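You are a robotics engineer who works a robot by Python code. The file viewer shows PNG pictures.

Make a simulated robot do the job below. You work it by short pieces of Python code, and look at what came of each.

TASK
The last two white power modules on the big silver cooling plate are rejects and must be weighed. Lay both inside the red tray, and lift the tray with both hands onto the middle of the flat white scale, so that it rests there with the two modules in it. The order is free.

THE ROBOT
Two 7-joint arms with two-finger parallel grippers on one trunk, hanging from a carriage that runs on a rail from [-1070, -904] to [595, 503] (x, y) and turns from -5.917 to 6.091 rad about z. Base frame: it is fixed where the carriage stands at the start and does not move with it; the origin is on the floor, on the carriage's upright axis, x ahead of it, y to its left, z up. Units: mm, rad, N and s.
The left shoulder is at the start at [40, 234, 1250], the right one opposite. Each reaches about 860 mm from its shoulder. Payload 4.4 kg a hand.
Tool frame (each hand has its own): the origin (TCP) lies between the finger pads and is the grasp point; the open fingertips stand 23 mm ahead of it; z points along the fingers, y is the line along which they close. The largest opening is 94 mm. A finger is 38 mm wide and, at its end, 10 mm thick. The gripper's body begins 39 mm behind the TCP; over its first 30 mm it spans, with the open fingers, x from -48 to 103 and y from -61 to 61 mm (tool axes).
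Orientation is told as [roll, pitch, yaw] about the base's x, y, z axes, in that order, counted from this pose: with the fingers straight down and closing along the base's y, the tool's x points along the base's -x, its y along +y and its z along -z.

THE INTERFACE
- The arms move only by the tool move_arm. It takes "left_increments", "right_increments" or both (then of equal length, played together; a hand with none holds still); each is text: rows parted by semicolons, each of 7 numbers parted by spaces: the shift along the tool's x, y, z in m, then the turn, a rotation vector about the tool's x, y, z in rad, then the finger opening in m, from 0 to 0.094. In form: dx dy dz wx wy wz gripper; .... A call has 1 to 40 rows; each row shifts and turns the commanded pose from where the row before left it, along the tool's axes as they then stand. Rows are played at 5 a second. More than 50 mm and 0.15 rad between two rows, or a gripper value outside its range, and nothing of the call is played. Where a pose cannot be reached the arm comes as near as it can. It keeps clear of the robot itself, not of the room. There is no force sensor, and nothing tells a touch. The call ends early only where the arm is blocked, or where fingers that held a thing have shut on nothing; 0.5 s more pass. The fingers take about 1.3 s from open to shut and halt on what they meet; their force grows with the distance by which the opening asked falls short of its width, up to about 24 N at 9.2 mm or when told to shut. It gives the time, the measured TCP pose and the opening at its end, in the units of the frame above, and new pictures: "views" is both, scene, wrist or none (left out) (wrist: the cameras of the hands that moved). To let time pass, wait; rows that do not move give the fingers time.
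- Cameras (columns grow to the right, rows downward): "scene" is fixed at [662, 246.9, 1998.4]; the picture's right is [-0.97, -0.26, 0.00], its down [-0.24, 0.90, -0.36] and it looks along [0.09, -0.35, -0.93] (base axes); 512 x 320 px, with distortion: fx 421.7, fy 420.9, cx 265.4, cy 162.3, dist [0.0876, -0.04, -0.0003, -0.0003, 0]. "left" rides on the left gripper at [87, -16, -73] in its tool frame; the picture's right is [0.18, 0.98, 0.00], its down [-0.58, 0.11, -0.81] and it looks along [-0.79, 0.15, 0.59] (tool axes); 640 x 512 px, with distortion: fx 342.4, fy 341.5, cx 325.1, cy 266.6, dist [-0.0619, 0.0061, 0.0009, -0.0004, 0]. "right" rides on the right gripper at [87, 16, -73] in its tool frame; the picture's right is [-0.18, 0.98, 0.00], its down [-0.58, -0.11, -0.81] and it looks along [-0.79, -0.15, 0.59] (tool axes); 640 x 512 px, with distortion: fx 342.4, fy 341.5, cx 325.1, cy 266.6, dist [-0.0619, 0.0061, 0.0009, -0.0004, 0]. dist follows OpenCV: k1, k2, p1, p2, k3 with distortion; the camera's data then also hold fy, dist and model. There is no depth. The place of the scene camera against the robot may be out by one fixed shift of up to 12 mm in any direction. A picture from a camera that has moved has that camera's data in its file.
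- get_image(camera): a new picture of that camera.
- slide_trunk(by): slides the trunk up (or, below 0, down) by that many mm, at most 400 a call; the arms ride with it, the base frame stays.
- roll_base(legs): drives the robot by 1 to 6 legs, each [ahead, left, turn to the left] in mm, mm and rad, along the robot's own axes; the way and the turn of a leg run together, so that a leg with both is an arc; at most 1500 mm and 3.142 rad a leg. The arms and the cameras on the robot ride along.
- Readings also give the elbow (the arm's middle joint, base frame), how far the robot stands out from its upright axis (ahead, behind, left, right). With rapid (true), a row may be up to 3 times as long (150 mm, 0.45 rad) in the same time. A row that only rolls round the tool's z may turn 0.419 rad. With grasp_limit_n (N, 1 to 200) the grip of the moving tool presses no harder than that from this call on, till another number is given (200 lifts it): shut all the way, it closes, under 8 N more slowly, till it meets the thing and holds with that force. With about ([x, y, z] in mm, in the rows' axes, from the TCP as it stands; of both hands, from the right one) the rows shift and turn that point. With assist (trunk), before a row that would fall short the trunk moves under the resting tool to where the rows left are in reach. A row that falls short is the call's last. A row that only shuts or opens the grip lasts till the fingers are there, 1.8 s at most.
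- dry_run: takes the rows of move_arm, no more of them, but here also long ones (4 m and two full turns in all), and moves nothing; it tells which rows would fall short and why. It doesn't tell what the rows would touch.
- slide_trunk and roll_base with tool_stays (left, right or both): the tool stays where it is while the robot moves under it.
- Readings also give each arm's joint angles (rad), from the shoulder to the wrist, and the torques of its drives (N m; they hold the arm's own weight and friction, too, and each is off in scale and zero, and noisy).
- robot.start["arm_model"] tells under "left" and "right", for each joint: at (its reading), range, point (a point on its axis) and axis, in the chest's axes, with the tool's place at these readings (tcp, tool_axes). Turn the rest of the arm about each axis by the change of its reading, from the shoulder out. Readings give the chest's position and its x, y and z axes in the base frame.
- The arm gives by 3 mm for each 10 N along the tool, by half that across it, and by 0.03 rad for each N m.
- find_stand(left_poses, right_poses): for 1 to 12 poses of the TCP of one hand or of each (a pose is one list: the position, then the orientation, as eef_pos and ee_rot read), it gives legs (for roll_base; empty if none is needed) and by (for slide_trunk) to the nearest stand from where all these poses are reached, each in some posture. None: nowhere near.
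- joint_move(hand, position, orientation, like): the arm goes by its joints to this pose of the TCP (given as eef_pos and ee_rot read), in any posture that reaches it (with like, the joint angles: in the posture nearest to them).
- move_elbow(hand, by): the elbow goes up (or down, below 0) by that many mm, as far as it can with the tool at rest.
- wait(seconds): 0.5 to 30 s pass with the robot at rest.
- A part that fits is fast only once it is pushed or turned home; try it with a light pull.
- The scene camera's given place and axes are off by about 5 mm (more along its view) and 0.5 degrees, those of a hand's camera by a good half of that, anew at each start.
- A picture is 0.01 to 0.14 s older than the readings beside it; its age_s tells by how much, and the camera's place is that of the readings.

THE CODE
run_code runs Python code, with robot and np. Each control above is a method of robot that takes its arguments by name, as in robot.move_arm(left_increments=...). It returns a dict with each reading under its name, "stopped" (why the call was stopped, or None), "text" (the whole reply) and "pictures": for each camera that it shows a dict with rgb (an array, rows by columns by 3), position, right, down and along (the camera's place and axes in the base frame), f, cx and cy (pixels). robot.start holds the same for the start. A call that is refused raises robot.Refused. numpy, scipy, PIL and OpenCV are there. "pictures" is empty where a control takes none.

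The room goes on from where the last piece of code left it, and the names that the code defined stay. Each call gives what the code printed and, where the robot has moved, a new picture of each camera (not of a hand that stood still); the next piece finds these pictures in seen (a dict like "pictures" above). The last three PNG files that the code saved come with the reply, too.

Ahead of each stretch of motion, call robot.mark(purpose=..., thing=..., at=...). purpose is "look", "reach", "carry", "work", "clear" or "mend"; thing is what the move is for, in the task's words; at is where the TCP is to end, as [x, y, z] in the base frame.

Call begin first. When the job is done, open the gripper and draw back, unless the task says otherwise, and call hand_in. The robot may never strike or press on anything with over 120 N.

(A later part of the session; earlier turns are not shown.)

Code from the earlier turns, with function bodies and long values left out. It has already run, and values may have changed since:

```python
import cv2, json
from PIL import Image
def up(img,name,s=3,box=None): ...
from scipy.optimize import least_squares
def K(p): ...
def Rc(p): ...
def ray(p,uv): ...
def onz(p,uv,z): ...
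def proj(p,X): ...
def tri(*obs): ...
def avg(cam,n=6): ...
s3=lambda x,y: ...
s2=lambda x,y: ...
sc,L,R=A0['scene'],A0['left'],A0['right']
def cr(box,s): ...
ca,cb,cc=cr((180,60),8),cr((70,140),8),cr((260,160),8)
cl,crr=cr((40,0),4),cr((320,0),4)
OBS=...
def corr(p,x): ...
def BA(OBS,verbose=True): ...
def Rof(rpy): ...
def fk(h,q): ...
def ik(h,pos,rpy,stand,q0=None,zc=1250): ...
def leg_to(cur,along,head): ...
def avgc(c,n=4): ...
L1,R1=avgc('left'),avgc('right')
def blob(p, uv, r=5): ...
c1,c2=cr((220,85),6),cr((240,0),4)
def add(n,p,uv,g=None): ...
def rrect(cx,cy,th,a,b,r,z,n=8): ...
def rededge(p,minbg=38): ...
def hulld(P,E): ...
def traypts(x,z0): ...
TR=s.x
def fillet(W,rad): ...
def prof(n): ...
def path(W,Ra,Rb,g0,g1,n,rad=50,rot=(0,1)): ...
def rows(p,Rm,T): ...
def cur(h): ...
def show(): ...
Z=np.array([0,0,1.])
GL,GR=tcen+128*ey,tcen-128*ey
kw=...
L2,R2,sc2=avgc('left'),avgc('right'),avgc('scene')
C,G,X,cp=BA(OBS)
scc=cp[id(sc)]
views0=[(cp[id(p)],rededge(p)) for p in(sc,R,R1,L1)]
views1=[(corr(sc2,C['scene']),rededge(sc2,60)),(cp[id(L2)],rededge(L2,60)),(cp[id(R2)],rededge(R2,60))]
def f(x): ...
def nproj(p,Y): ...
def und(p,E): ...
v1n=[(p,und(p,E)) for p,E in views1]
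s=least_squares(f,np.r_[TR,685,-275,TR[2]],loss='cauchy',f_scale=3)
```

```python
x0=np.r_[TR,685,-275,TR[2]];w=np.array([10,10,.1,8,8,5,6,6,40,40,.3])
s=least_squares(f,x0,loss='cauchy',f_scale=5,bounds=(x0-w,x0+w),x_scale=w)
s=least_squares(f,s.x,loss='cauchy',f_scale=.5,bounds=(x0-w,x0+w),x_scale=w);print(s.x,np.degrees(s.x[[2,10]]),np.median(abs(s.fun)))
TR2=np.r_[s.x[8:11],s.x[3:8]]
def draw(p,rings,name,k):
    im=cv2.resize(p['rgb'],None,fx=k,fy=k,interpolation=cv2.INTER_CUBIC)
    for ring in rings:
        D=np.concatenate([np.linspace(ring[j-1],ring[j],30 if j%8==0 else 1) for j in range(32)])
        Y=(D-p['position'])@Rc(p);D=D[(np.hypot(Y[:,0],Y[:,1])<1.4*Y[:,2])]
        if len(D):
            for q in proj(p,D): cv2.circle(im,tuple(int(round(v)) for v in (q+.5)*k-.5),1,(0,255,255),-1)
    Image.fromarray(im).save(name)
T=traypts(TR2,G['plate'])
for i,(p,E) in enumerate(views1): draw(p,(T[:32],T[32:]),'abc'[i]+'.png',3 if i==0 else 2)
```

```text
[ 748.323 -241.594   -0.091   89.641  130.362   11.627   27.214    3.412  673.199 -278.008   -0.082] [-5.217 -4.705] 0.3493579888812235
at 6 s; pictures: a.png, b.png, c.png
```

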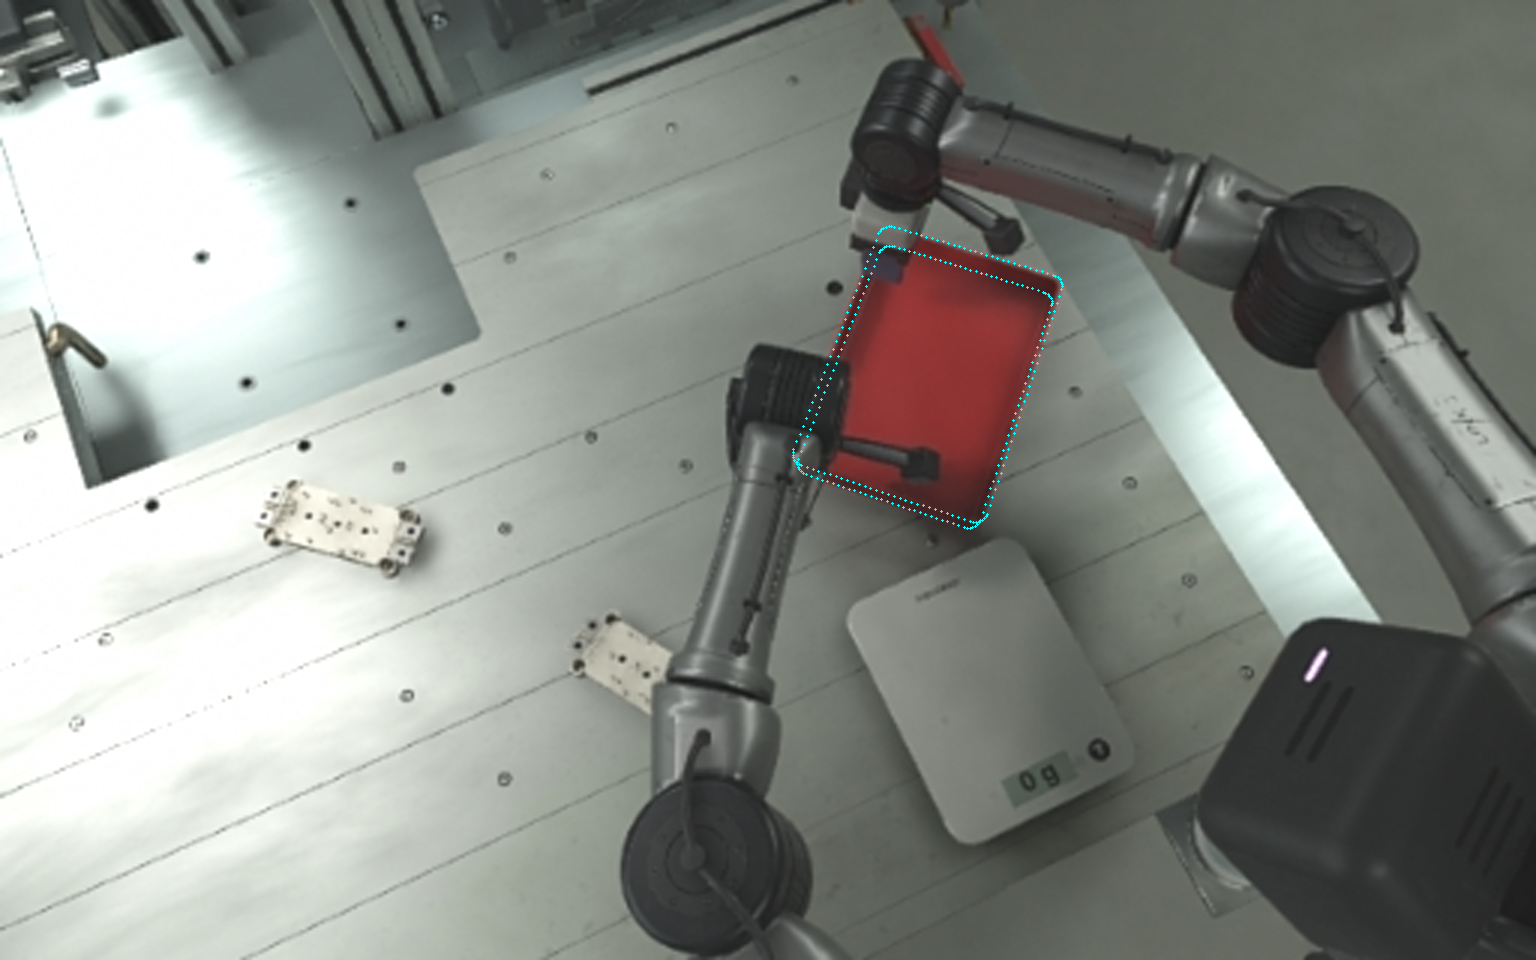

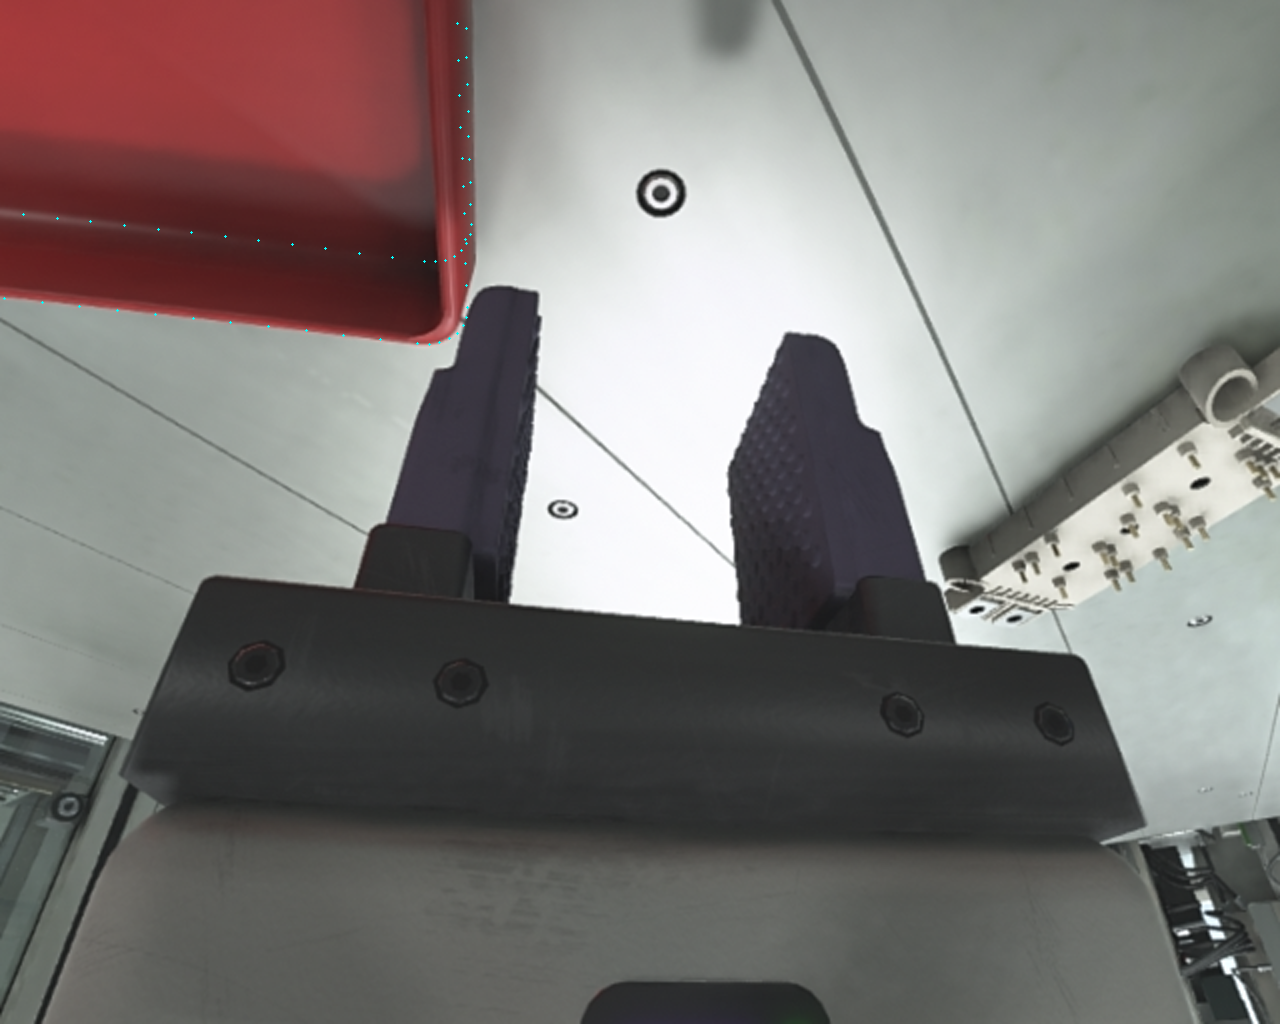

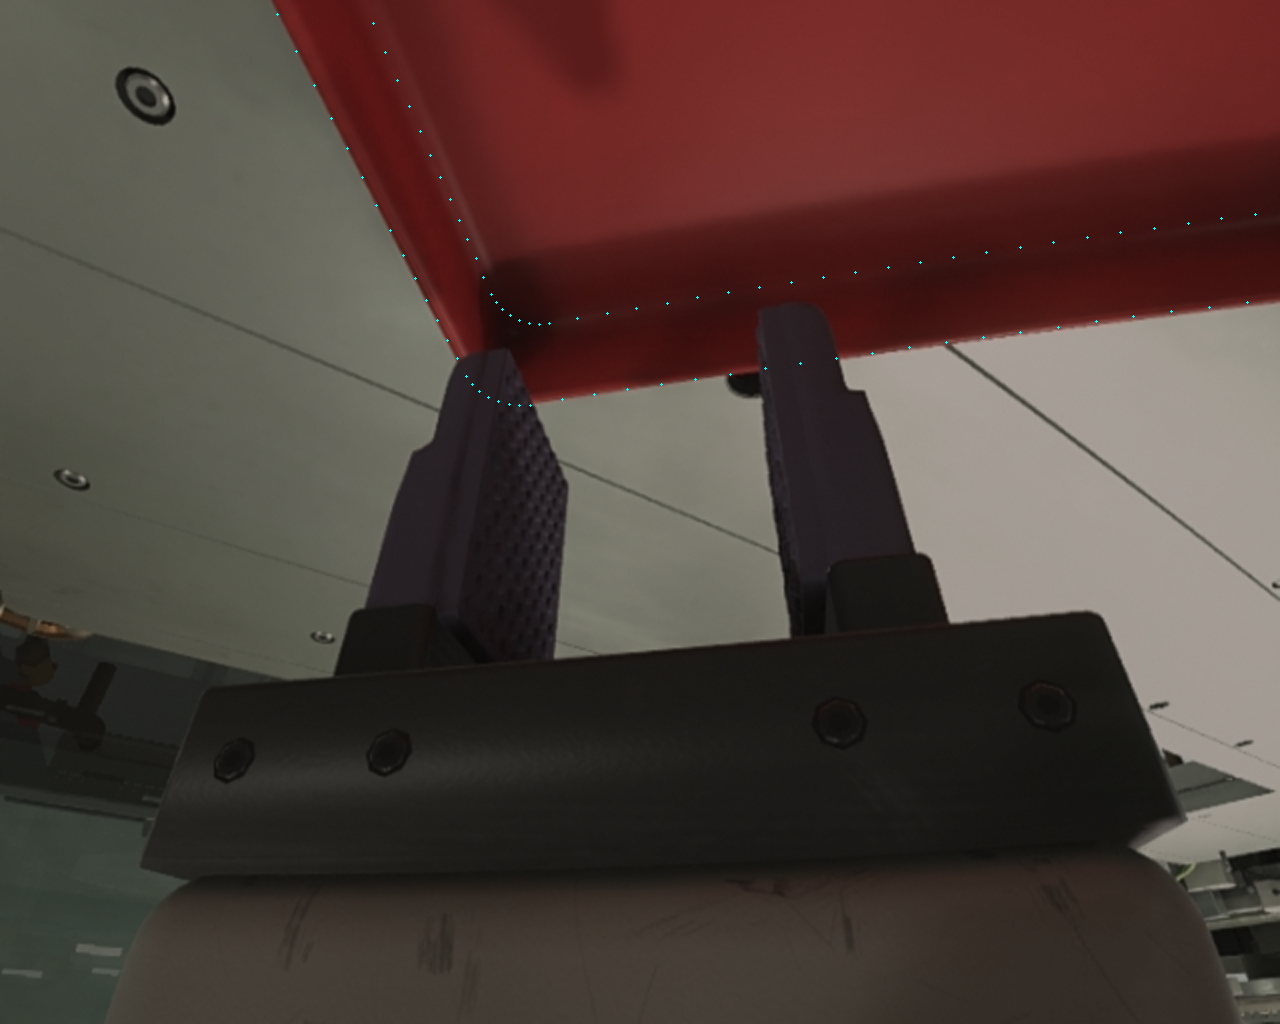

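```python
th=TR2[2];ey=np.array([-np.sin(th),np.cos(th),0]);tcen=np.array([TR2[0],TR2[1],0])
GL,GR=tcen+127.6*ey,tcen-127.8*ey
pl,Rl=cur('left');pr,Rr_=cur('right');Rt=Rof([0,0,th])
Rp=Rof([0.001,0.001,-0.0945])
kw=dict(left_increments=rows(pl,Rp,path([pl,GL+1005*Z,GL+964*Z],Rp,Rt,40,40,9,rad=22)),right_increments=rows(pr,Rp,path([pr,GR+1005*Z,GR+964*Z],Rp,Rt,40,40,9,rad=22)))
robot.mark(purpose='reach',thing='red tray',at=[float(v) for v in GL+964*Z])
st=robot.move_arm(**kw);show();print(GL,GR,th)
```

```text
t 8.3 stopped None chest [288.4, 243.7, 1250.0]
left [684.7, -148.7, 965.4] [0.003, 0.002, -0.081] 40.3 [1.3, -0.241, -1.531, 0.953, 1.297, -1.506, 1.576] [21.46, -1.92, 6.73, 3.6, -0.02, 0.12, 0.2] [680.3, 174.9, 1156.2]
right [661.4, -405.7, 962.8] [-0.001, 0.0, -0.087] 40.2 [1.271, 0.815, -1.403, 1.136, 1.405, -1.438, -0.058] [23.67, 1.6, 9.13, 1.34, 0.02, -0.09, 0.2] [347.1, -328.5, 1174.2]
[ 683.665 -150.838    0.   ] [ 662.716 -405.377    0.   ] -0.0821138379117916
at 8 s; pictures: scene, right, left
```

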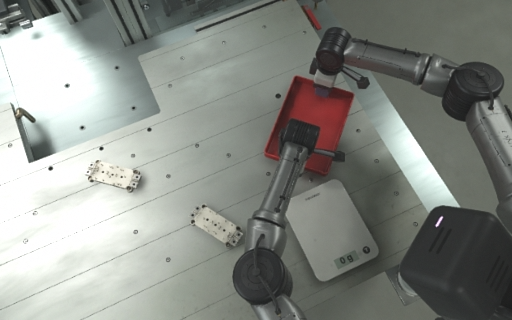

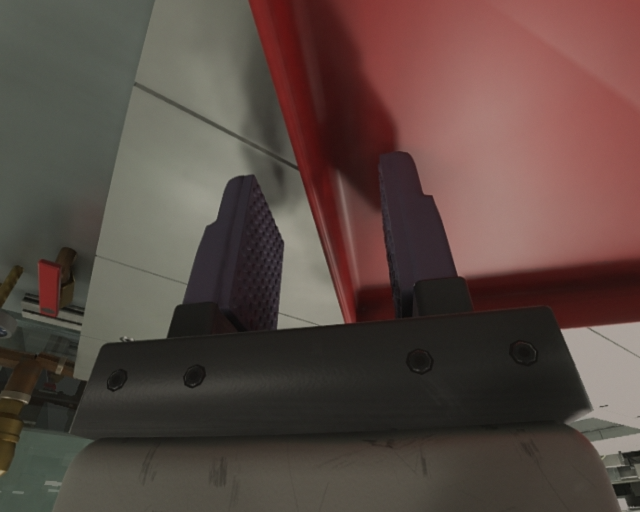

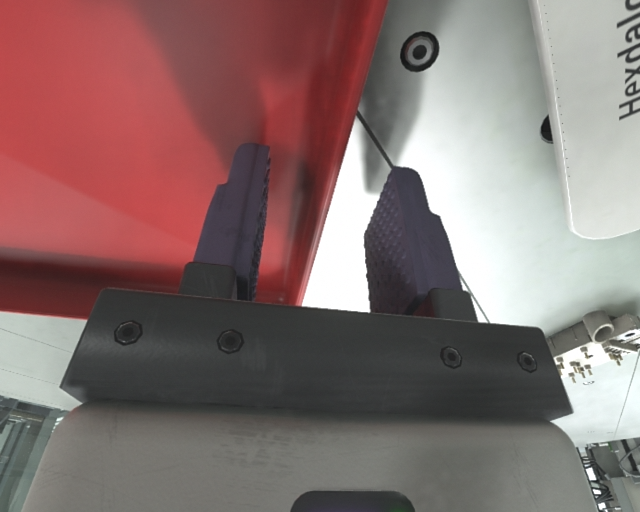

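```python
L3,R3=avgc('left'),avgc('right')
for h,p,pts in(('left',L3,[(388,0),(357,112),(303,304)]),('right',R3,[(249,0),(299,168),(344,321)])):
    o,M=cur(h);q=corr(p,C[h])
    print(h,[(M.T@(onz(q,uv,957.5)-o)).round(1) for uv in pts])
print(proj(corr(L3,C['left']),X['sA']),blob(L3,(419,51),25))
up(L3['rgb'],'a.png',3,(160,0,560,330));up((np.clip(R3['rgb']*1.5,0,255)).astype(np.uint8),'b.png',3,(120,0,520,330))
# scale outline
def line(p,a,b,z):
    A,B_=onz(p,a,z),onz(p,b,z);return np.cross([*A[:2],1],[*B_[:2],1])
zs=G['scale']-1
Ls=[line(scc,cc(*a),cc(*b),zs) for a,b in[((220,320),(560,158)),((665,202),(940,695)),((920,778),(550,961)),((448,930),(190,420))]]
SC=np.array([(lambda v:v[:2]/v[2])(np.cross(Ls[i-1],Ls[i])) for i in range(4)]);print(SC,SC.mean(0),X['T'])
for a in(-10,-18,-25,-30,-35,-40,-50):
    n=-np.array([np.cos(np.radians(a)),np.sin(np.radians(a))]);print(a,[round(float((X[k][:2]-SC.mean(0))@n),1) for k in('T','d1','d2','d3','d4')])
print(np.linalg.norm(onz(cp[id(L)],cl(671,180),952)-onz(cp[id(L)],cl(770,188),952)))
```

```text
left [array([68.7, -0.6,  8. ]), array([44.2, -0.5,  8. ]), array([-53.1,  -0.7,   7.8])]
right [array([70.7, -1.1,  5.3]), array([30.3, -1.2,  5.3]), array([-62.7,  -1.6,   5.3])]
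[[423.114  51.583]] (np.float64(418.09362299117277), np.float64(51.08666814308271))
[[ 697.227  -35.838]
 [ 568.049 -149.555]
 [ 426.425   20.772]
 [ 554.733  129.985]] [561.609  -8.659] [463.805  21.102 952.29 ]
-10 [101.5, 38.4, 76.5, 94.3, 56.7]
-18 [102.2, 47.7, 79.1, 98.9, 67.9]
-25 [101.2, 55.2, 80.1, 101.3, 76.7]
-30 [99.6, 60.0, 80.1, 102.1, 82.3]
-35 [97.2, 64.3, 79.5, 102.1, 87.2]
-40 [94.1, 68.2, 78.3, 101.3, 91.5]
-50 [85.7, 74.4, 74.1, 97.5, 97.9]
18.049454893914724
at 8 s; pictures: a.png, b.png
```

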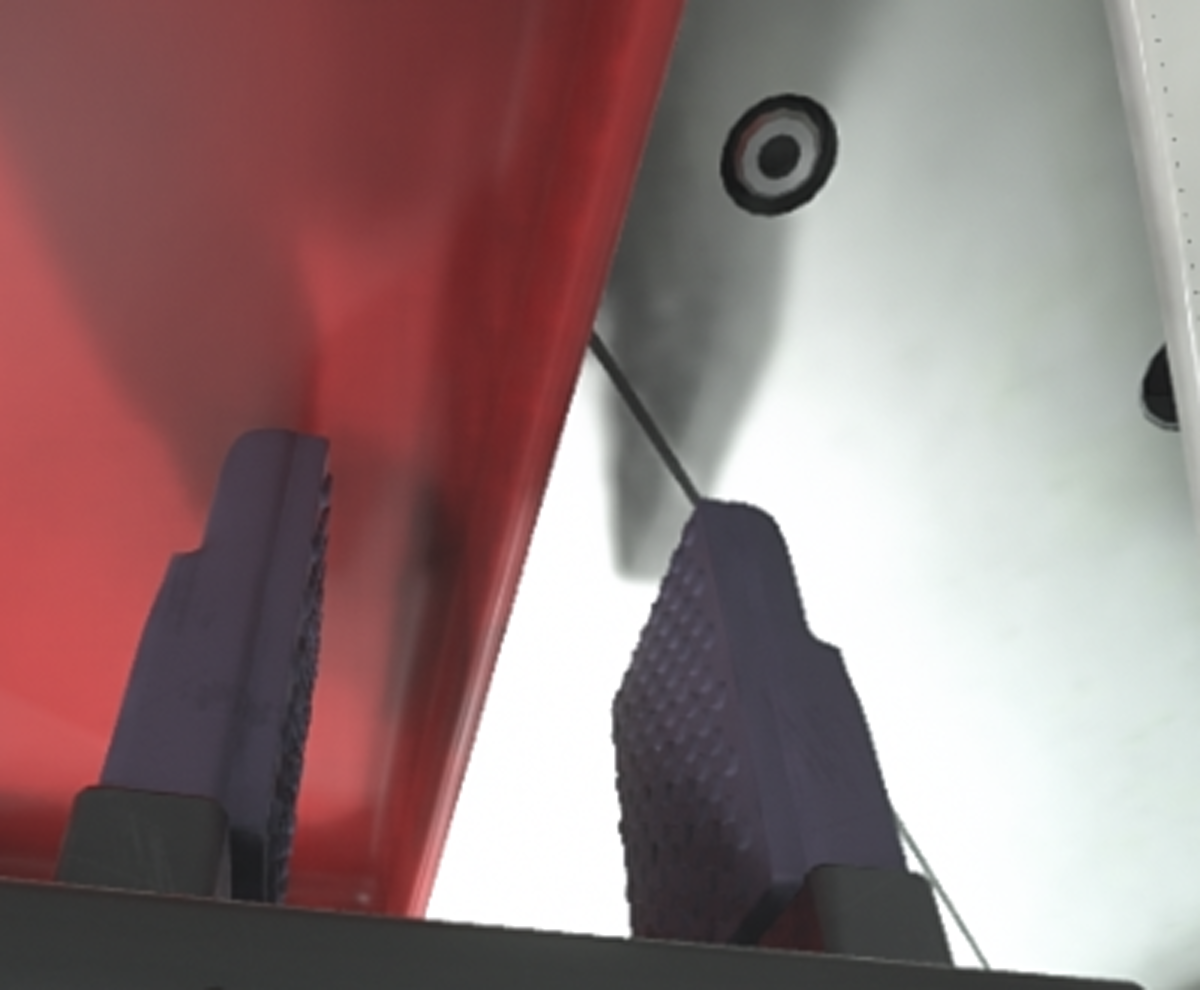

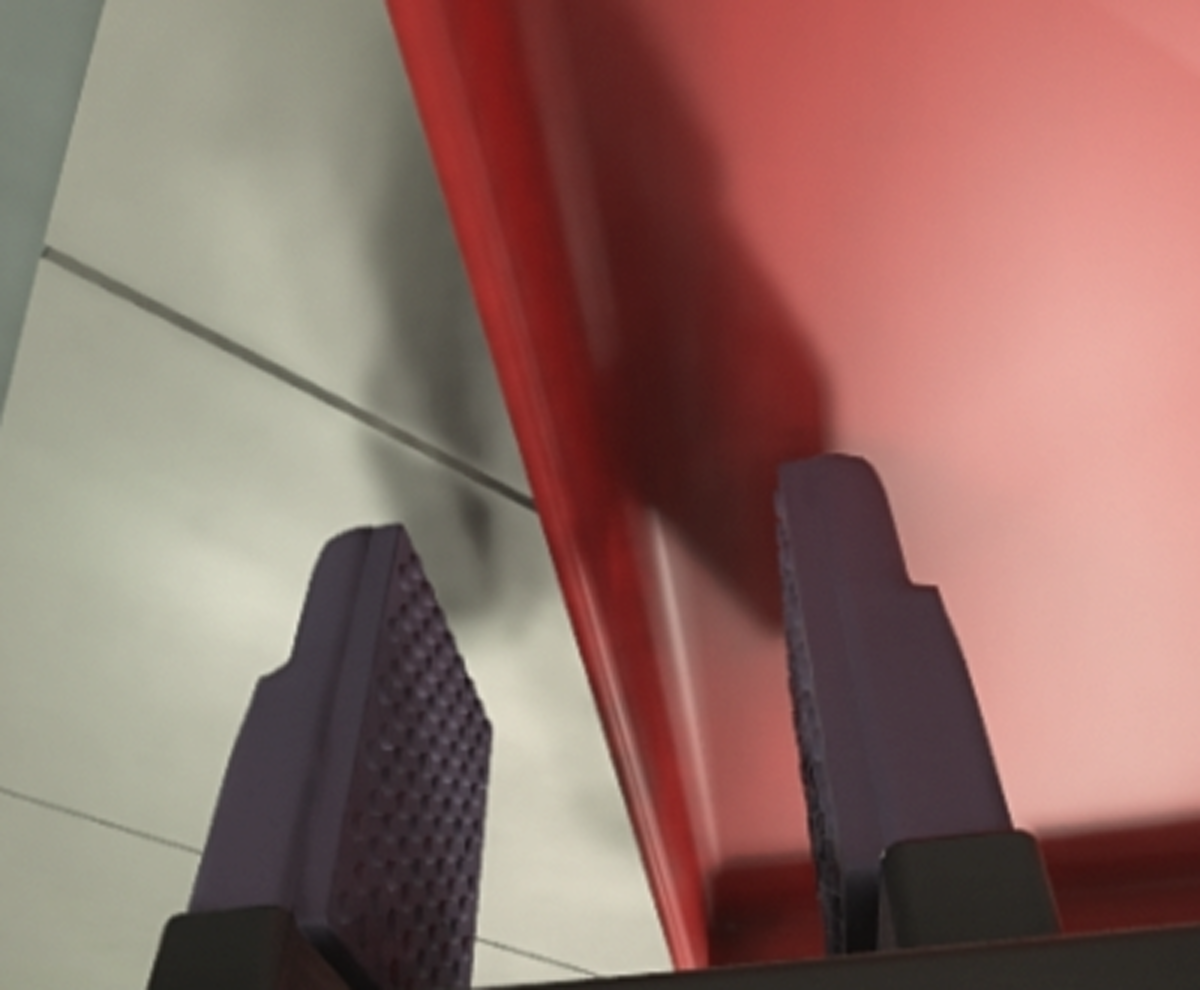

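```python
st=robot.move_arm(left_increments='0 -0.0025 0.001 0 0 0 0; 0 0 0 0 0 0 0; 0 0 0 0 0 0 0; 0 0 0 0 0 0 0; 0 0 0 0 0 0 0',right_increments='0 0.001 -0.001 0 0 0 0; 0 0 0 0 0 0 0; 0 0 0 0 0 0 0; 0 0 0 0 0 0 0; 0 0 0 0 0 0 0');show()
GOAL=np.array([565.0,-11.0,0]);thg=np.radians(-22)
def both(W,tha,thb,n,rad,g=0,rot=(0,1)):
    T=path(W,Rof([0,0,tha]),Rof([0,0,thb]),g,g,n,rad,rot);Ra=Rof([0,0,tha]);o={}
    for h,sg in(('left',1),('right',-1)):
        off=np.array([0,sg*127.2,0]);o[h+'_increments']=rows(W[0]+Ra@off,Ra,[(p+Q@off,Q,gg) for p,Q,gg in T])
    return o
kw=both([tcen+964*Z,tcen+1029*Z,GOAL+1029*Z,GOAL+1000*Z],th,thg,18,35,rot=(.12,.9))
print(robot.dry_run(**{k:v+'; 0 0 0.02 0 0 0 0' for k,v in kw.items()})['text'])
```

```text
t 9.4 stopped None chest [288.3, 243.6, 1250.0]
left [683.6, -150.2, 962.2] [0.004, 0.0, -0.085] 3.9 [1.299, -0.248, -1.532, 0.939, 1.295, -1.503, 1.566] [22.22, -1.42, 7.22, 2.69, -0.14, 0.45, 0.31] [683.0, 175.1, 1154.4]
right [663.2, -406.4, 963.9] [-0.002, 0.0, -0.087] 3.8 [1.271, 0.817, -1.401, 1.14, 1.403, -1.44, -0.058] [22.78, 1.52, 8.66, 3.23, 0.51, -0.13, -0.05] [347.4, -329.0, 1172.0]
every row is in reach
at 9 s; pictures: scene, right, left
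```

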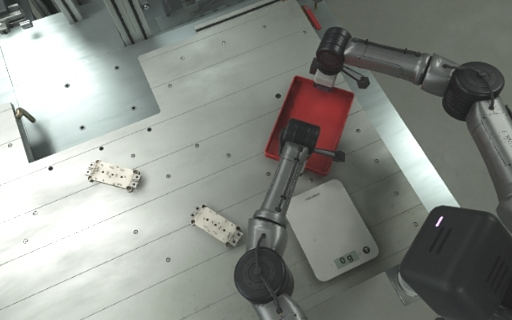

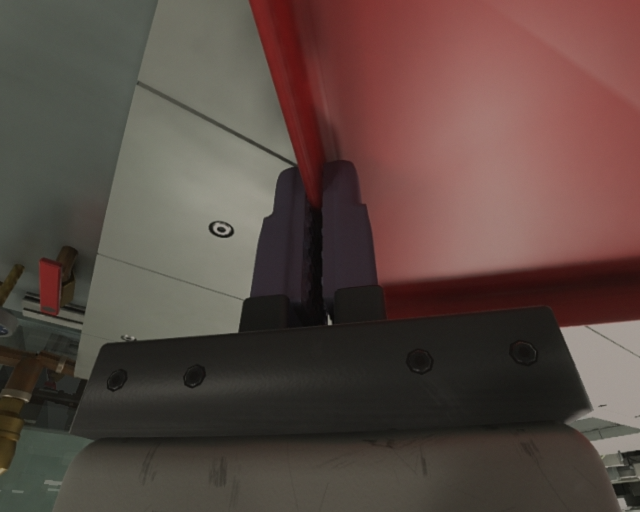

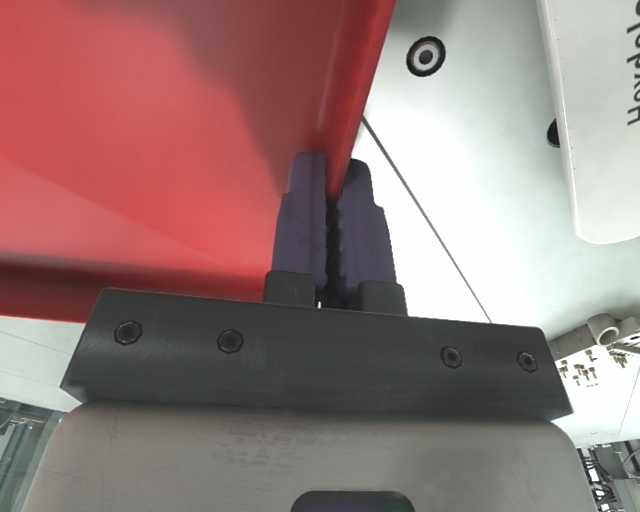

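```python
L4,R4=avgc('left',2),avgc('right',2)
robot.mark(purpose='carry',thing='red tray onto the middle of the flat white scale',at=[612.6,106.9,982.0])
st=robot.move_arm(**kw);show()
print((np.array(st['left_eef_pos'])+st['right_eef_pos'])/2)
sc5=avgc('scene');up(sc5['rgb'],'a.png',6,(230,140,420,320))
```

```text
t 13.5 stopped None chest [288.3, 243.8, 1249.5]
left [614.9, 106.9, 998.4] [0.001, -0.002, -0.391] 3.9 [1.281, 0.391, -1.559, 2.157, 1.29, -1.637, 1.826] [18.62, 1.0, 9.06, 2.55, -0.32, 0.44, 0.39] [783.9, 385.0, 1146.9]
right [516.6, -129.7, 999.9] [-0.004, -0.001, -0.39] 3.8 [1.201, 1.014, -1.44, 2.311, 1.302, -1.567, 1.216] [14.42, -0.29, 8.08, 3.3, 0.37, 0.67, -0.07] [273.8, -346.7, 1171.4]
[565.75 -11.4  999.15]
at 13 s; pictures: scene, right, left, a.png
```

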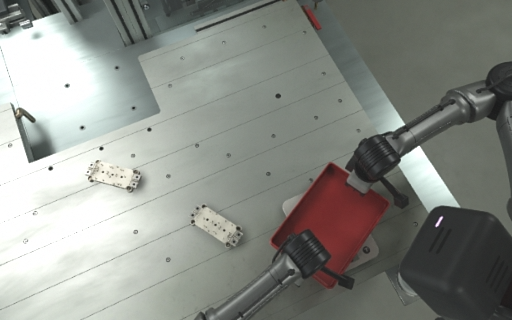

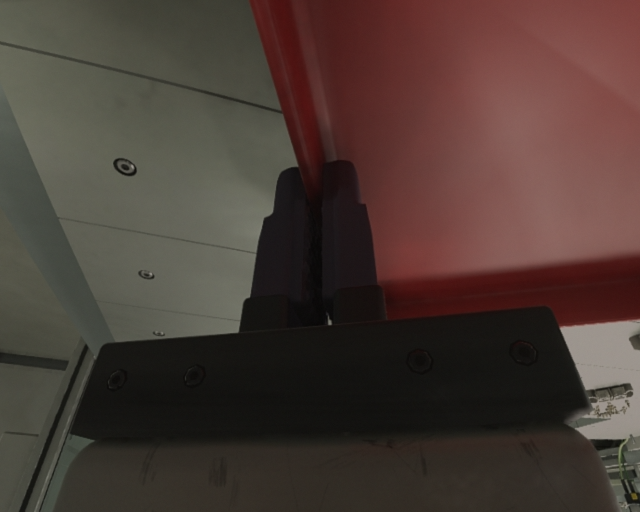

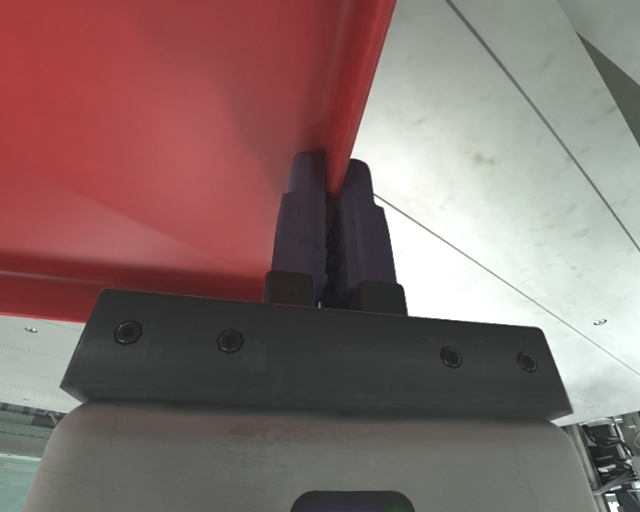

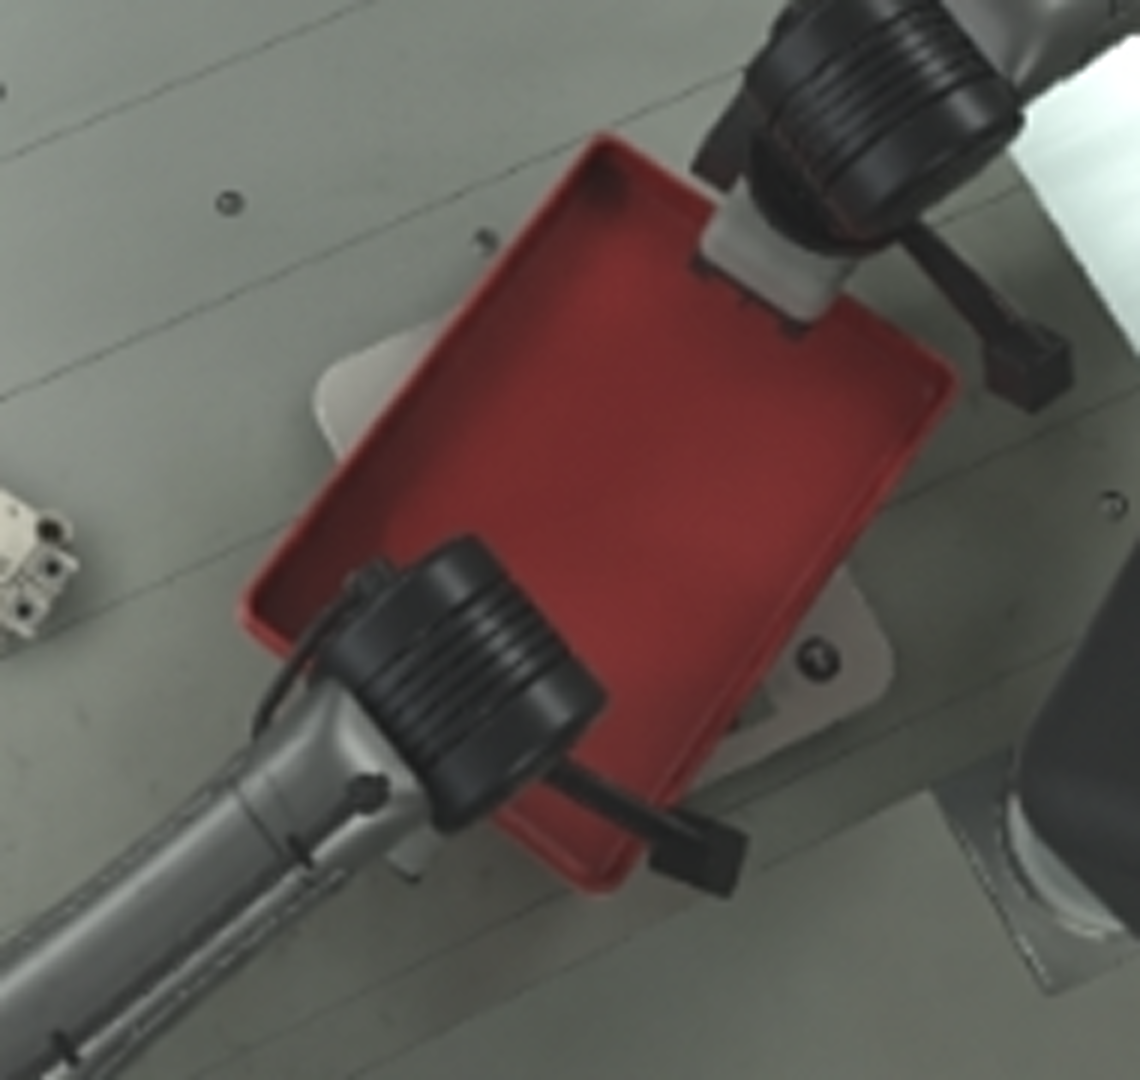

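```python
L5,R5=avgc('left',2),avgc('right',2)
rw='; '.join('0 0 %.4f 0 0 0 0'%v for v in(.004,.006,.004,.0025,.002))
st=robot.move_arm(left_increments=rw,right_increments=rw);show()
sc6=avgc('scene');up(sc6['rgb'],'a.png',6,(230,140,420,320))
```

```text
t 14.8 stopped None chest [288.3, 243.8, 1249.6]
left [614.4, 107.3, 981.3] [0.002, -0.002, -0.388] 3.9 [1.251, 0.393, -1.583, 2.142, 1.25, -1.618, 1.817] [16.98, 0.41, 9.13, 3.12, -0.48, 0.74, 0.3] [784.6, 388.7, 1138.1]
right [517.5, -130.5, 982.6] [-0.002, -0.001, -0.386] 3.8 [1.164, 1.009, -1.457, 2.293, 1.255, -1.539, 1.204] [14.47, 0.58, 7.94, 4.14, 0.28, 0.4, 0.22] [275.0, -349.6, 1166.3]
at 15 s; pictures: scene, right, left, a.png
```

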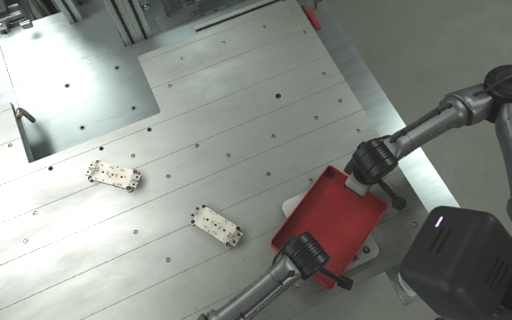

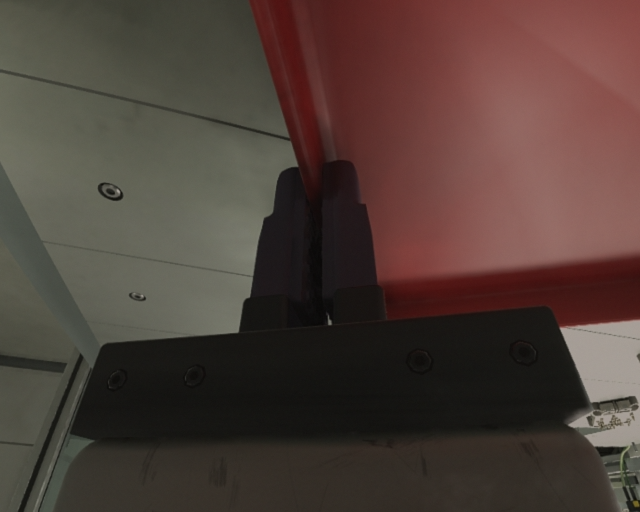

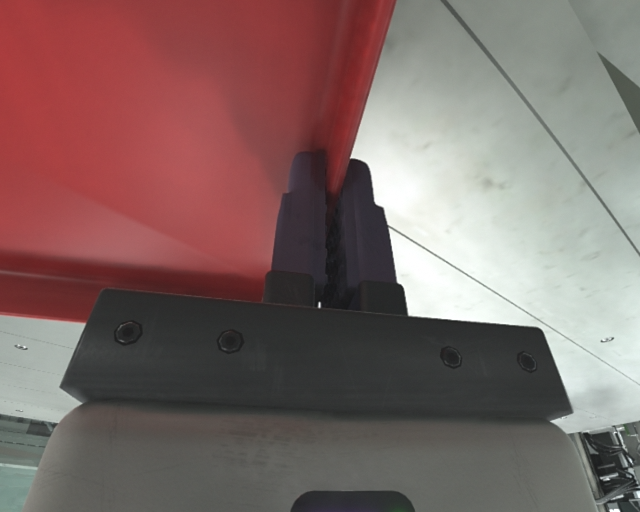

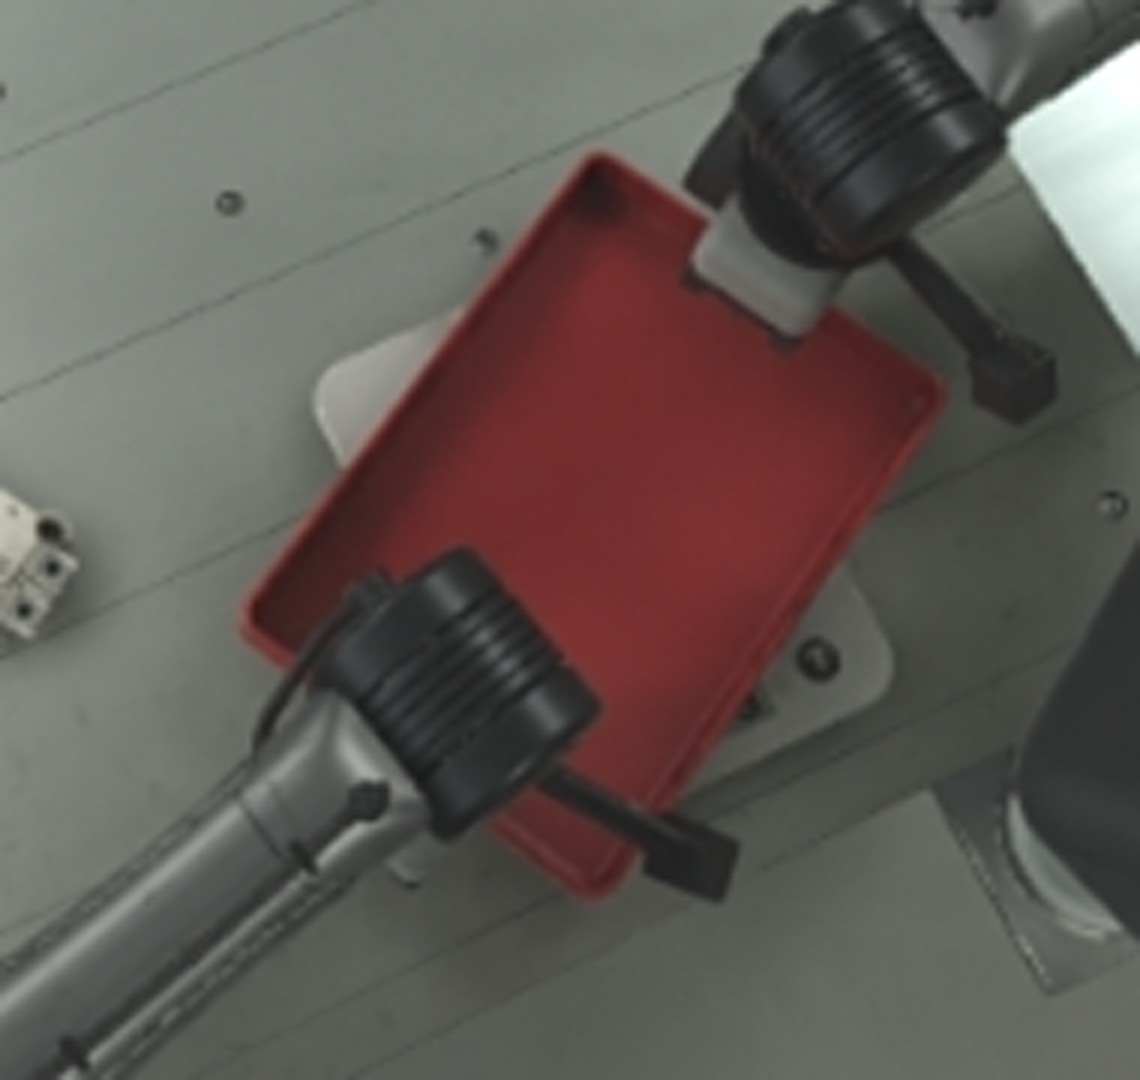

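```python
robot.mark(purpose='clear',thing='red tray',at=[614.0,107.0,1027.0])
rw='0 0 0 0 0 0 0.032; '+'; '.join('0 0 %.4f 0 0 0 0.032'%-v for v in(.007,.014,.016,.009))
st=robot.move_arm(left_increments=rw,right_increments=rw);show()
M1=np.mean([X[k] for k in('t1','t2','t3','t4')],0)*[1,1,0];d1=X['t3']+X['t4']-X['t1']-X['t2'];a1=np.arctan2(d1[1],d1[0]);print(M1,np.degrees(a1))
pl,Rl=cur('left');pr,Rr_=cur('right')
kw=dict(left_increments=rows(pl,Rl,path([pl,pl+[40,-8,28],M1+1055*Z,M1+1003*Z],Rl,Rof([0,0,a1]),32,80,12,rad=45)),
        right_increments=rows(pr,Rr_,path([pr,pr+[-10,-15,50],[420,-270,1150]],Rr_,Rof([0,0,-.46]),32,32,12)))
t=robot.dry_run(**kw)['text'];print(t)
if 'every row' in t and not st['stopped']:
    robot.mark(purpose='reach',thing='near white power module',at=[float(v) for v in M1+958*Z])
    st=robot.move_arm(**kw);show()
```

```text
t 16.9 stopped None chest [288.4, 243.7, 1249.8]
left [615.4, 107.3, 1028.2] [-0.001, 0.0, -0.384] 31.8 [1.333, 0.391, -1.522, 2.178, 1.365, -1.662, 1.847] [17.97, 0.97, 8.21, 2.12, 0.1, 0.04, 0.06] [788.0, 381.5, 1168.7]
right [519.6, -129.3, 1027.9] [-0.001, -0.001, -0.378] 31.9 [1.26, 1.014, -1.417, 2.327, 1.375, -1.602, 1.216] [14.13, 1.92, 8.71, 1.59, 0.07, 0.1, 0.13] [276.9, -350.0, 1187.0]
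[838.506  58.235   0.   ] -17.18785773188919
every row is in reach
t 19.8 stopped None chest [288.4, 243.6, 1250.3]
left [839.1, 57.8, 1002.7] [0.003, 0.0, -0.295] 80.1 [1.349, 0.387, -1.477, 1.456, 1.365, -1.56, 1.223] [22.49, 0.89, 9.29, 2.89, 0.0, 0.01, 0.19] [790.3, 378.3, 1174.8]
right [416.3, -271.8, 1149.6] [0.004, -0.001, -0.466] 31.9 [1.408, 1.511, -1.194, 2.276, 1.705, -1.735, 0.778] [8.39, 0.76, 8.34, -0.25, 0.08, -0.03, 0.24] [103.1, -340.4, 1255.4]
at 20 s; pictures: scene, right, left
```

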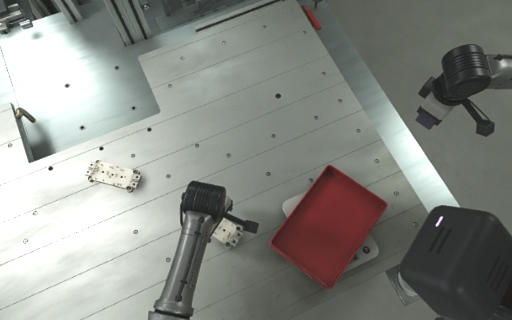

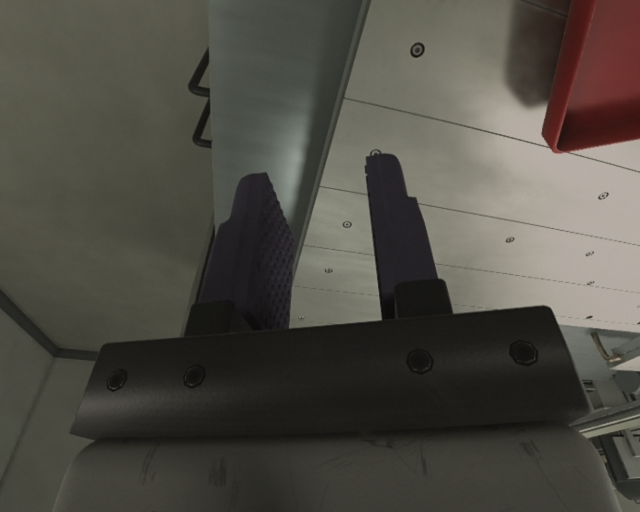

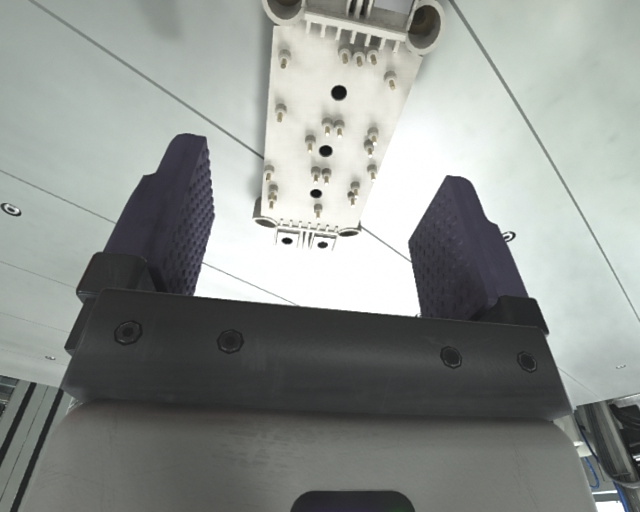

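```python
L7,R7,sc7=avgc('left'),avgc('right'),avgc('scene')
for n,q,r in(('h1',(339,92),11),('h2',(325,151),8),('h3',(316,193),7),('t3',(287,240),6),('t4',(323,245),6),('sI',(11,209),11)):
    b=blob(L7,q,r) if n!='sI' else (10.5,209);print(n,np.round(b,1),proj(corr(L7,C['left']),X[n]).round(1))
    if n!='sI': add(n,L7,b)
add('sA',L3,cr((160,0),3)(778,155))
b=blob(R7,(417,50),10);print(onz(corr(R7,C['right']),b,932))
add('sB',R7,b);add('sD',R7,blob(R7,(347,224),6))
print(proj(corr(R7,C['right']),[X['sB'],X['sC'],X['sD']]))
C,G,X,cp=BA(OBS)
scc=cp[id(sc)]
def fittray(p,x0):
    q=corr(p,C['scene']);E=rededge(p,50)
    s=least_squares(lambda x:hulld(proj(q,traypts(np.r_[x,TR2[3:]],G['scale'])),E),x0,loss='cauchy',f_scale=.5,x_scale=[1,1,.01]);return s.x
TF=fittray(sc7,[565,-11,thg]);print('tray',TF,np.degrees(TF[2]))
Ls=[line(scc,cc(*a),cc(*b),G['scale']-1) for a,b in[((220,320),(560,158)),((665,202),(940,695)),((920,778),(550,961)),((448,930),(190,420))]]
SC=np.array([(lambda v:v[:2]/v[2])(np.cross(Ls[i-1],Ls[i])) for i in range(4)]);print('scale',SC.mean(0))
o,M=cur('left');q=corr(L7,C['left'])
print([(M.T@(onz(q,uv,G['top'])-o)).round(1) for uv in[(339,92),(325,151),(316,193),(272,40),(421,60),(262,200),(364,208)]])
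```

```text
h1 [338.5  92.3] [[333.8  92.8]]
h2 [325.3 150.5] [[320.9 151.3]]
h3 [315.7 193.3] [[311.7 193.9]]
t3 [286.6 240.5] [[283.4 241.2]]
t4 [322.2 244.5] [[319.1 245.3]]
sI [ 10.5 209. ] [[234.  310.9]]
[ 476.439 -223.765  932.   ]
[[373.629 153.503]
 [345.717 223.967]
 [327.628 270.224]]
sA [ 636.3 -124.8  931.7] [0.28, 0.2, 0.4, 0.08]
sB [ 542.1 -299.6  931.7] [0.34, 0.65, 0.81, 38.84]
sC [ 609.8 -380.5  931.7] [0.06, 0.06, 0.12]
sD [ 674.7 -457.2  931.7] [0.15, 0.18, 0.33, 0.09, 0.59]
sE [ 885.9 -572.3  931.7] [0.12, 0.07, 0.25, 0.08]
sF [ 988.7 -485.1  931.7] [0.29, 0.16, 0.37]
d1 [538.6  68.5 950.3] [0.26, 0.26]
d2 [493.1  29.9 950.2] [0.17, 0.13]
d3 [478.1  48.  950.2] [0.04, 0.04]
d4 [523.2  86.3 950.2] [0.16, 0.19]
sp [591.6  32.2 950.2] [0.08, 0.12]
T [466.3  22.6 951.7] [0.09, 0.07]
logo [622.3 -75.5 950.2] [0.11, 0.18]
t1 [778.5  68.2 948.9] [0.13, 0.11, 0.38, 0.21]
t2 [784.4  88.1 948.9] [0.14, 0.14, 0.09]
t3 [898.7  31.  949. ] [0.05, 0.34, 0.03, 0.21, 0.04]
t4 [904.6  50.9 949.1] [0.13, 0.33, 0.18, 0.11, 0.04]
h1 [816.2  67.5 948.8] [0.12, 0.2, 0.18, 0.26, 0.03]
h3 [865.4  52.2 948.8] [0.07, 0.07, 0.13, 0.1, 0.11]
h2 [841.5  59.7 948.8] [0.04, 0.13, 0.07]
u1 [1077.2   -8.7  949. ] [0.04, 0.09]
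u2 [1077.5   12.   948.9] [0.02, 0.04]
sG [1032.9  125.   931.7] [0.02, 0.03]
sH [930.6 169.2 931.7] [0.15, 0.17, 0.17]
sI [1005.5  -36.8  931.7] [0.07, 0.15]
sJ [ 960.4 -140.8  931.7] [0.04, 0.06]
sK [1116.8  -67.5  931.7] [0.13, 0.21]
sM [1206.   -65.5  931.7] [0.06, 0.08, 0.13]
sN [ 762.4 -584.3  931.7] [0.1, 0.13, 0.01]
sO [ 868.2 -136.3  931.7] [0.05, 0.05]
[[ 2.881 11.996 -1.784  0.001 -0.001 -0.   ]
 [ 1.57   3.176  1.131 -0.     0.002 -0.   ]
 [ 0.917 -0.705  2.085  0.001  0.002  0.003]] {'plate': np.float64(931.7004183814689), 'scale': np.float64(950.208842720748), 'term': np.float64(948.945386588879), 'top': np.float64(948.7977605878906)} [1.959 2.023 1.979 1.975] 476.27368451455817
tray [568.319 -10.03   -0.381] -21.844842977261532
scale [564.263  -7.164]
[array([25.3,  3.8, 53.9]), array([-1.4,  3.4, 53.9]), array([-26. ,   3.5,  53.9]), array([ 39. , -22.3,  53.8]), array([42.2, 29.7, 54. ]), array([-35.3, -22.4,  53.8]), array([-31.5,  29.4,  54. ])]
at 20 s; pictures: none, as the robot has not moved
```

```python
OBS['sB'][1].pop()
C,G,X,cp=BA(OBS)
scc=cp[id(sc)]
TF=fittray(sc7,[565,-11,thg]);print('tray',TF,np.degrees(TF[2]))
Ls=[line(scc,cc(*a),cc(*b),G['scale']-1) for a,b in[((220,320),(560,158)),((665,202),(940,695)),((920,778),(550,961)),((448,930),(190,420))]]
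SC=np.array([(lambda v:v[:2]/v[2])(np.cross(Ls[i-1],Ls[i])) for i in range(4)]);print('scale',SC.mean(0))
o,M=cur('left');q=corr(L7,C['left'])
print([(M.T@(onz(q,uv,G['top'])-o)).round(1) for uv in[(339,92),(325,151),(316,193),(272,40),(421,60),(262,200),(364,208)]])
print('tips',[(M.T@(onz(q,uv,o[2]-22)-o)).round(1) for uv in[(206,137),(214,211),(446,177),(409,241)]])
```

```text
sA [ 636.  -125.8  931.6] [0.28, 0.19, 0.42, 0.08]
sB [ 541.9 -301.4  931.7] [0.22, 0.22, 0.06]
sC [ 609.5 -381.6  931.6] [0.04, 0.07, 0.11]
sD [ 674.3 -457.5  931.6] [0.08, 0.43, 0.6, 0.08, 4.99]
sE [ 886.  -573.4  931.6] [0.14, 0.12, 0.13, 0.13]
sF [ 988.7 -486.1  931.6] [0.32, 0.23, 0.37]
d1 [538.2  67.4 950.3] [0.27, 0.27]
d2 [492.6  28.8 950.2] [0.15, 0.12]
d3 [477.7  46.9 950.2] [0.05, 0.04]
d4 [522.7  85.2 950.2] [0.17, 0.19]
sp [591.1  31.2 950.2] [0.09, 0.13]
T [465.9  21.5 951.8] [0.08, 0.06]
logo [621.8 -76.5 950.1] [0.13, 0.22]
t1 [778.   67.2 948.7] [0.13, 0.12, 0.4, 0.24]
t2 [783.9  87.2 948.8] [0.14, 0.14, 0.09]
t3 [898.3  30.1 948.8] [0.05, 0.35, 0.03, 0.22, 0.04]
t4 [904.2  49.9 948.9] [0.12, 0.31, 0.18, 0.12, 0.04]
h1 [815.8  66.6 948.7] [0.12, 0.17, 0.17, 0.23, 0.03]
h3 [865.   51.3 948.6] [0.07, 0.05, 0.13, 0.09, 0.11]
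h2 [841.   58.7 948.7] [0.04, 0.13, 0.07]
u1 [1076.9   -9.6  948.8] [0.04, 0.1]
u2 [1077.1   11.1  948.8] [0.01, 0.02]
sG [1032.5  124.1  931.6] [0.02, 0.03]
sH [930.1 168.3 931.6] [0.16, 0.15, 0.14]
sI [1005.1  -37.7  931.6] [0.07, 0.15]
sJ [ 960.1 -141.7  931.6] [0.05, 0.06]
sK [1116.5  -68.3  931.6] [0.13, 0.2]
sM [1205.7  -66.2  931.6] [0.04, 0.08, 0.17]
sN [ 762.3 -585.4  931.6] [0.1, 0.29, 0.11]
sO [ 867.9 -137.3  931.6] [0.04, 0.05]
[[ 3.697 11.207 -1.479  0.001 -0.001 -0.001]
 [ 0.615  2.878  0.869 -0.     0.002 -0.   ]
 [ 0.462 -0.939  1.444 -0.     0.001  0.002]] {'plate': np.float64(931.6097264737538), 'scale': np.float64(950.1913443151084), 'term': np.float64(948.802194471003), 'top': np.float64(948.6499562289586)} [1.922 1.989 1.944 1.939] 242.40687942056627
tray [567.902 -11.099  -0.381] -21.81555702676059
scale [563.845  -8.234]
[array([25.5,  2.8, 54.1]), array([-1.2,  2.4, 54.1]), array([-25.8,   2.5,  54.1]), array([ 39.2, -23.3,  54. ]), array([42.5, 28.7, 54.1]), array([-35.2, -23.4,  54. ]), array([-31.3,  28.4,  54.1])]
tips [array([ 19.3, -39.7,  21.9]), array([-13.8, -39.4,  21.9]), array([18.3, 42.2, 22.1]), array([-17.2,  42.4,  22.1])]
at 20 s; pictures: none, as the robot has not moved
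```

```python
OBS['sD'][1].pop()
rw='; '.join('%.5f %.5f %.5f 0 0 0 0.08'%(-.0005*k,.001*k,.0445*k) for k in np.diff(np.r_[0,prof(5)]))
st=robot.move_arm(left_increments=rw+'; 0 0 0 0 0 0 0',views='wrist');show()
L8=avgc('left')
```

```text
t 22.6 stopped None chest [288.4, 243.7, 1250.3]
left [837.9, 57.9, 958.3] [0.004, 0.0, -0.295] 52.3 [1.299, 0.377, -1.517, 1.419, 1.326, -1.489, 1.21] [22.69, 1.49, 8.52, 3.29, -0.1, 0.16, 0.28] [787.5, 379.0, 1154.6]
right [416.4, -271.5, 1149.4] [0.004, -0.001, -0.466] 31.9 [1.408, 1.511, -1.194, 2.278, 1.703, -1.735, 0.78] [8.73, 0.75, 8.84, -0.4, 0.06, -0.06, 0.09] [104.0, -342.1, 1253.2]
at 23 s; pictures: scene, left
```

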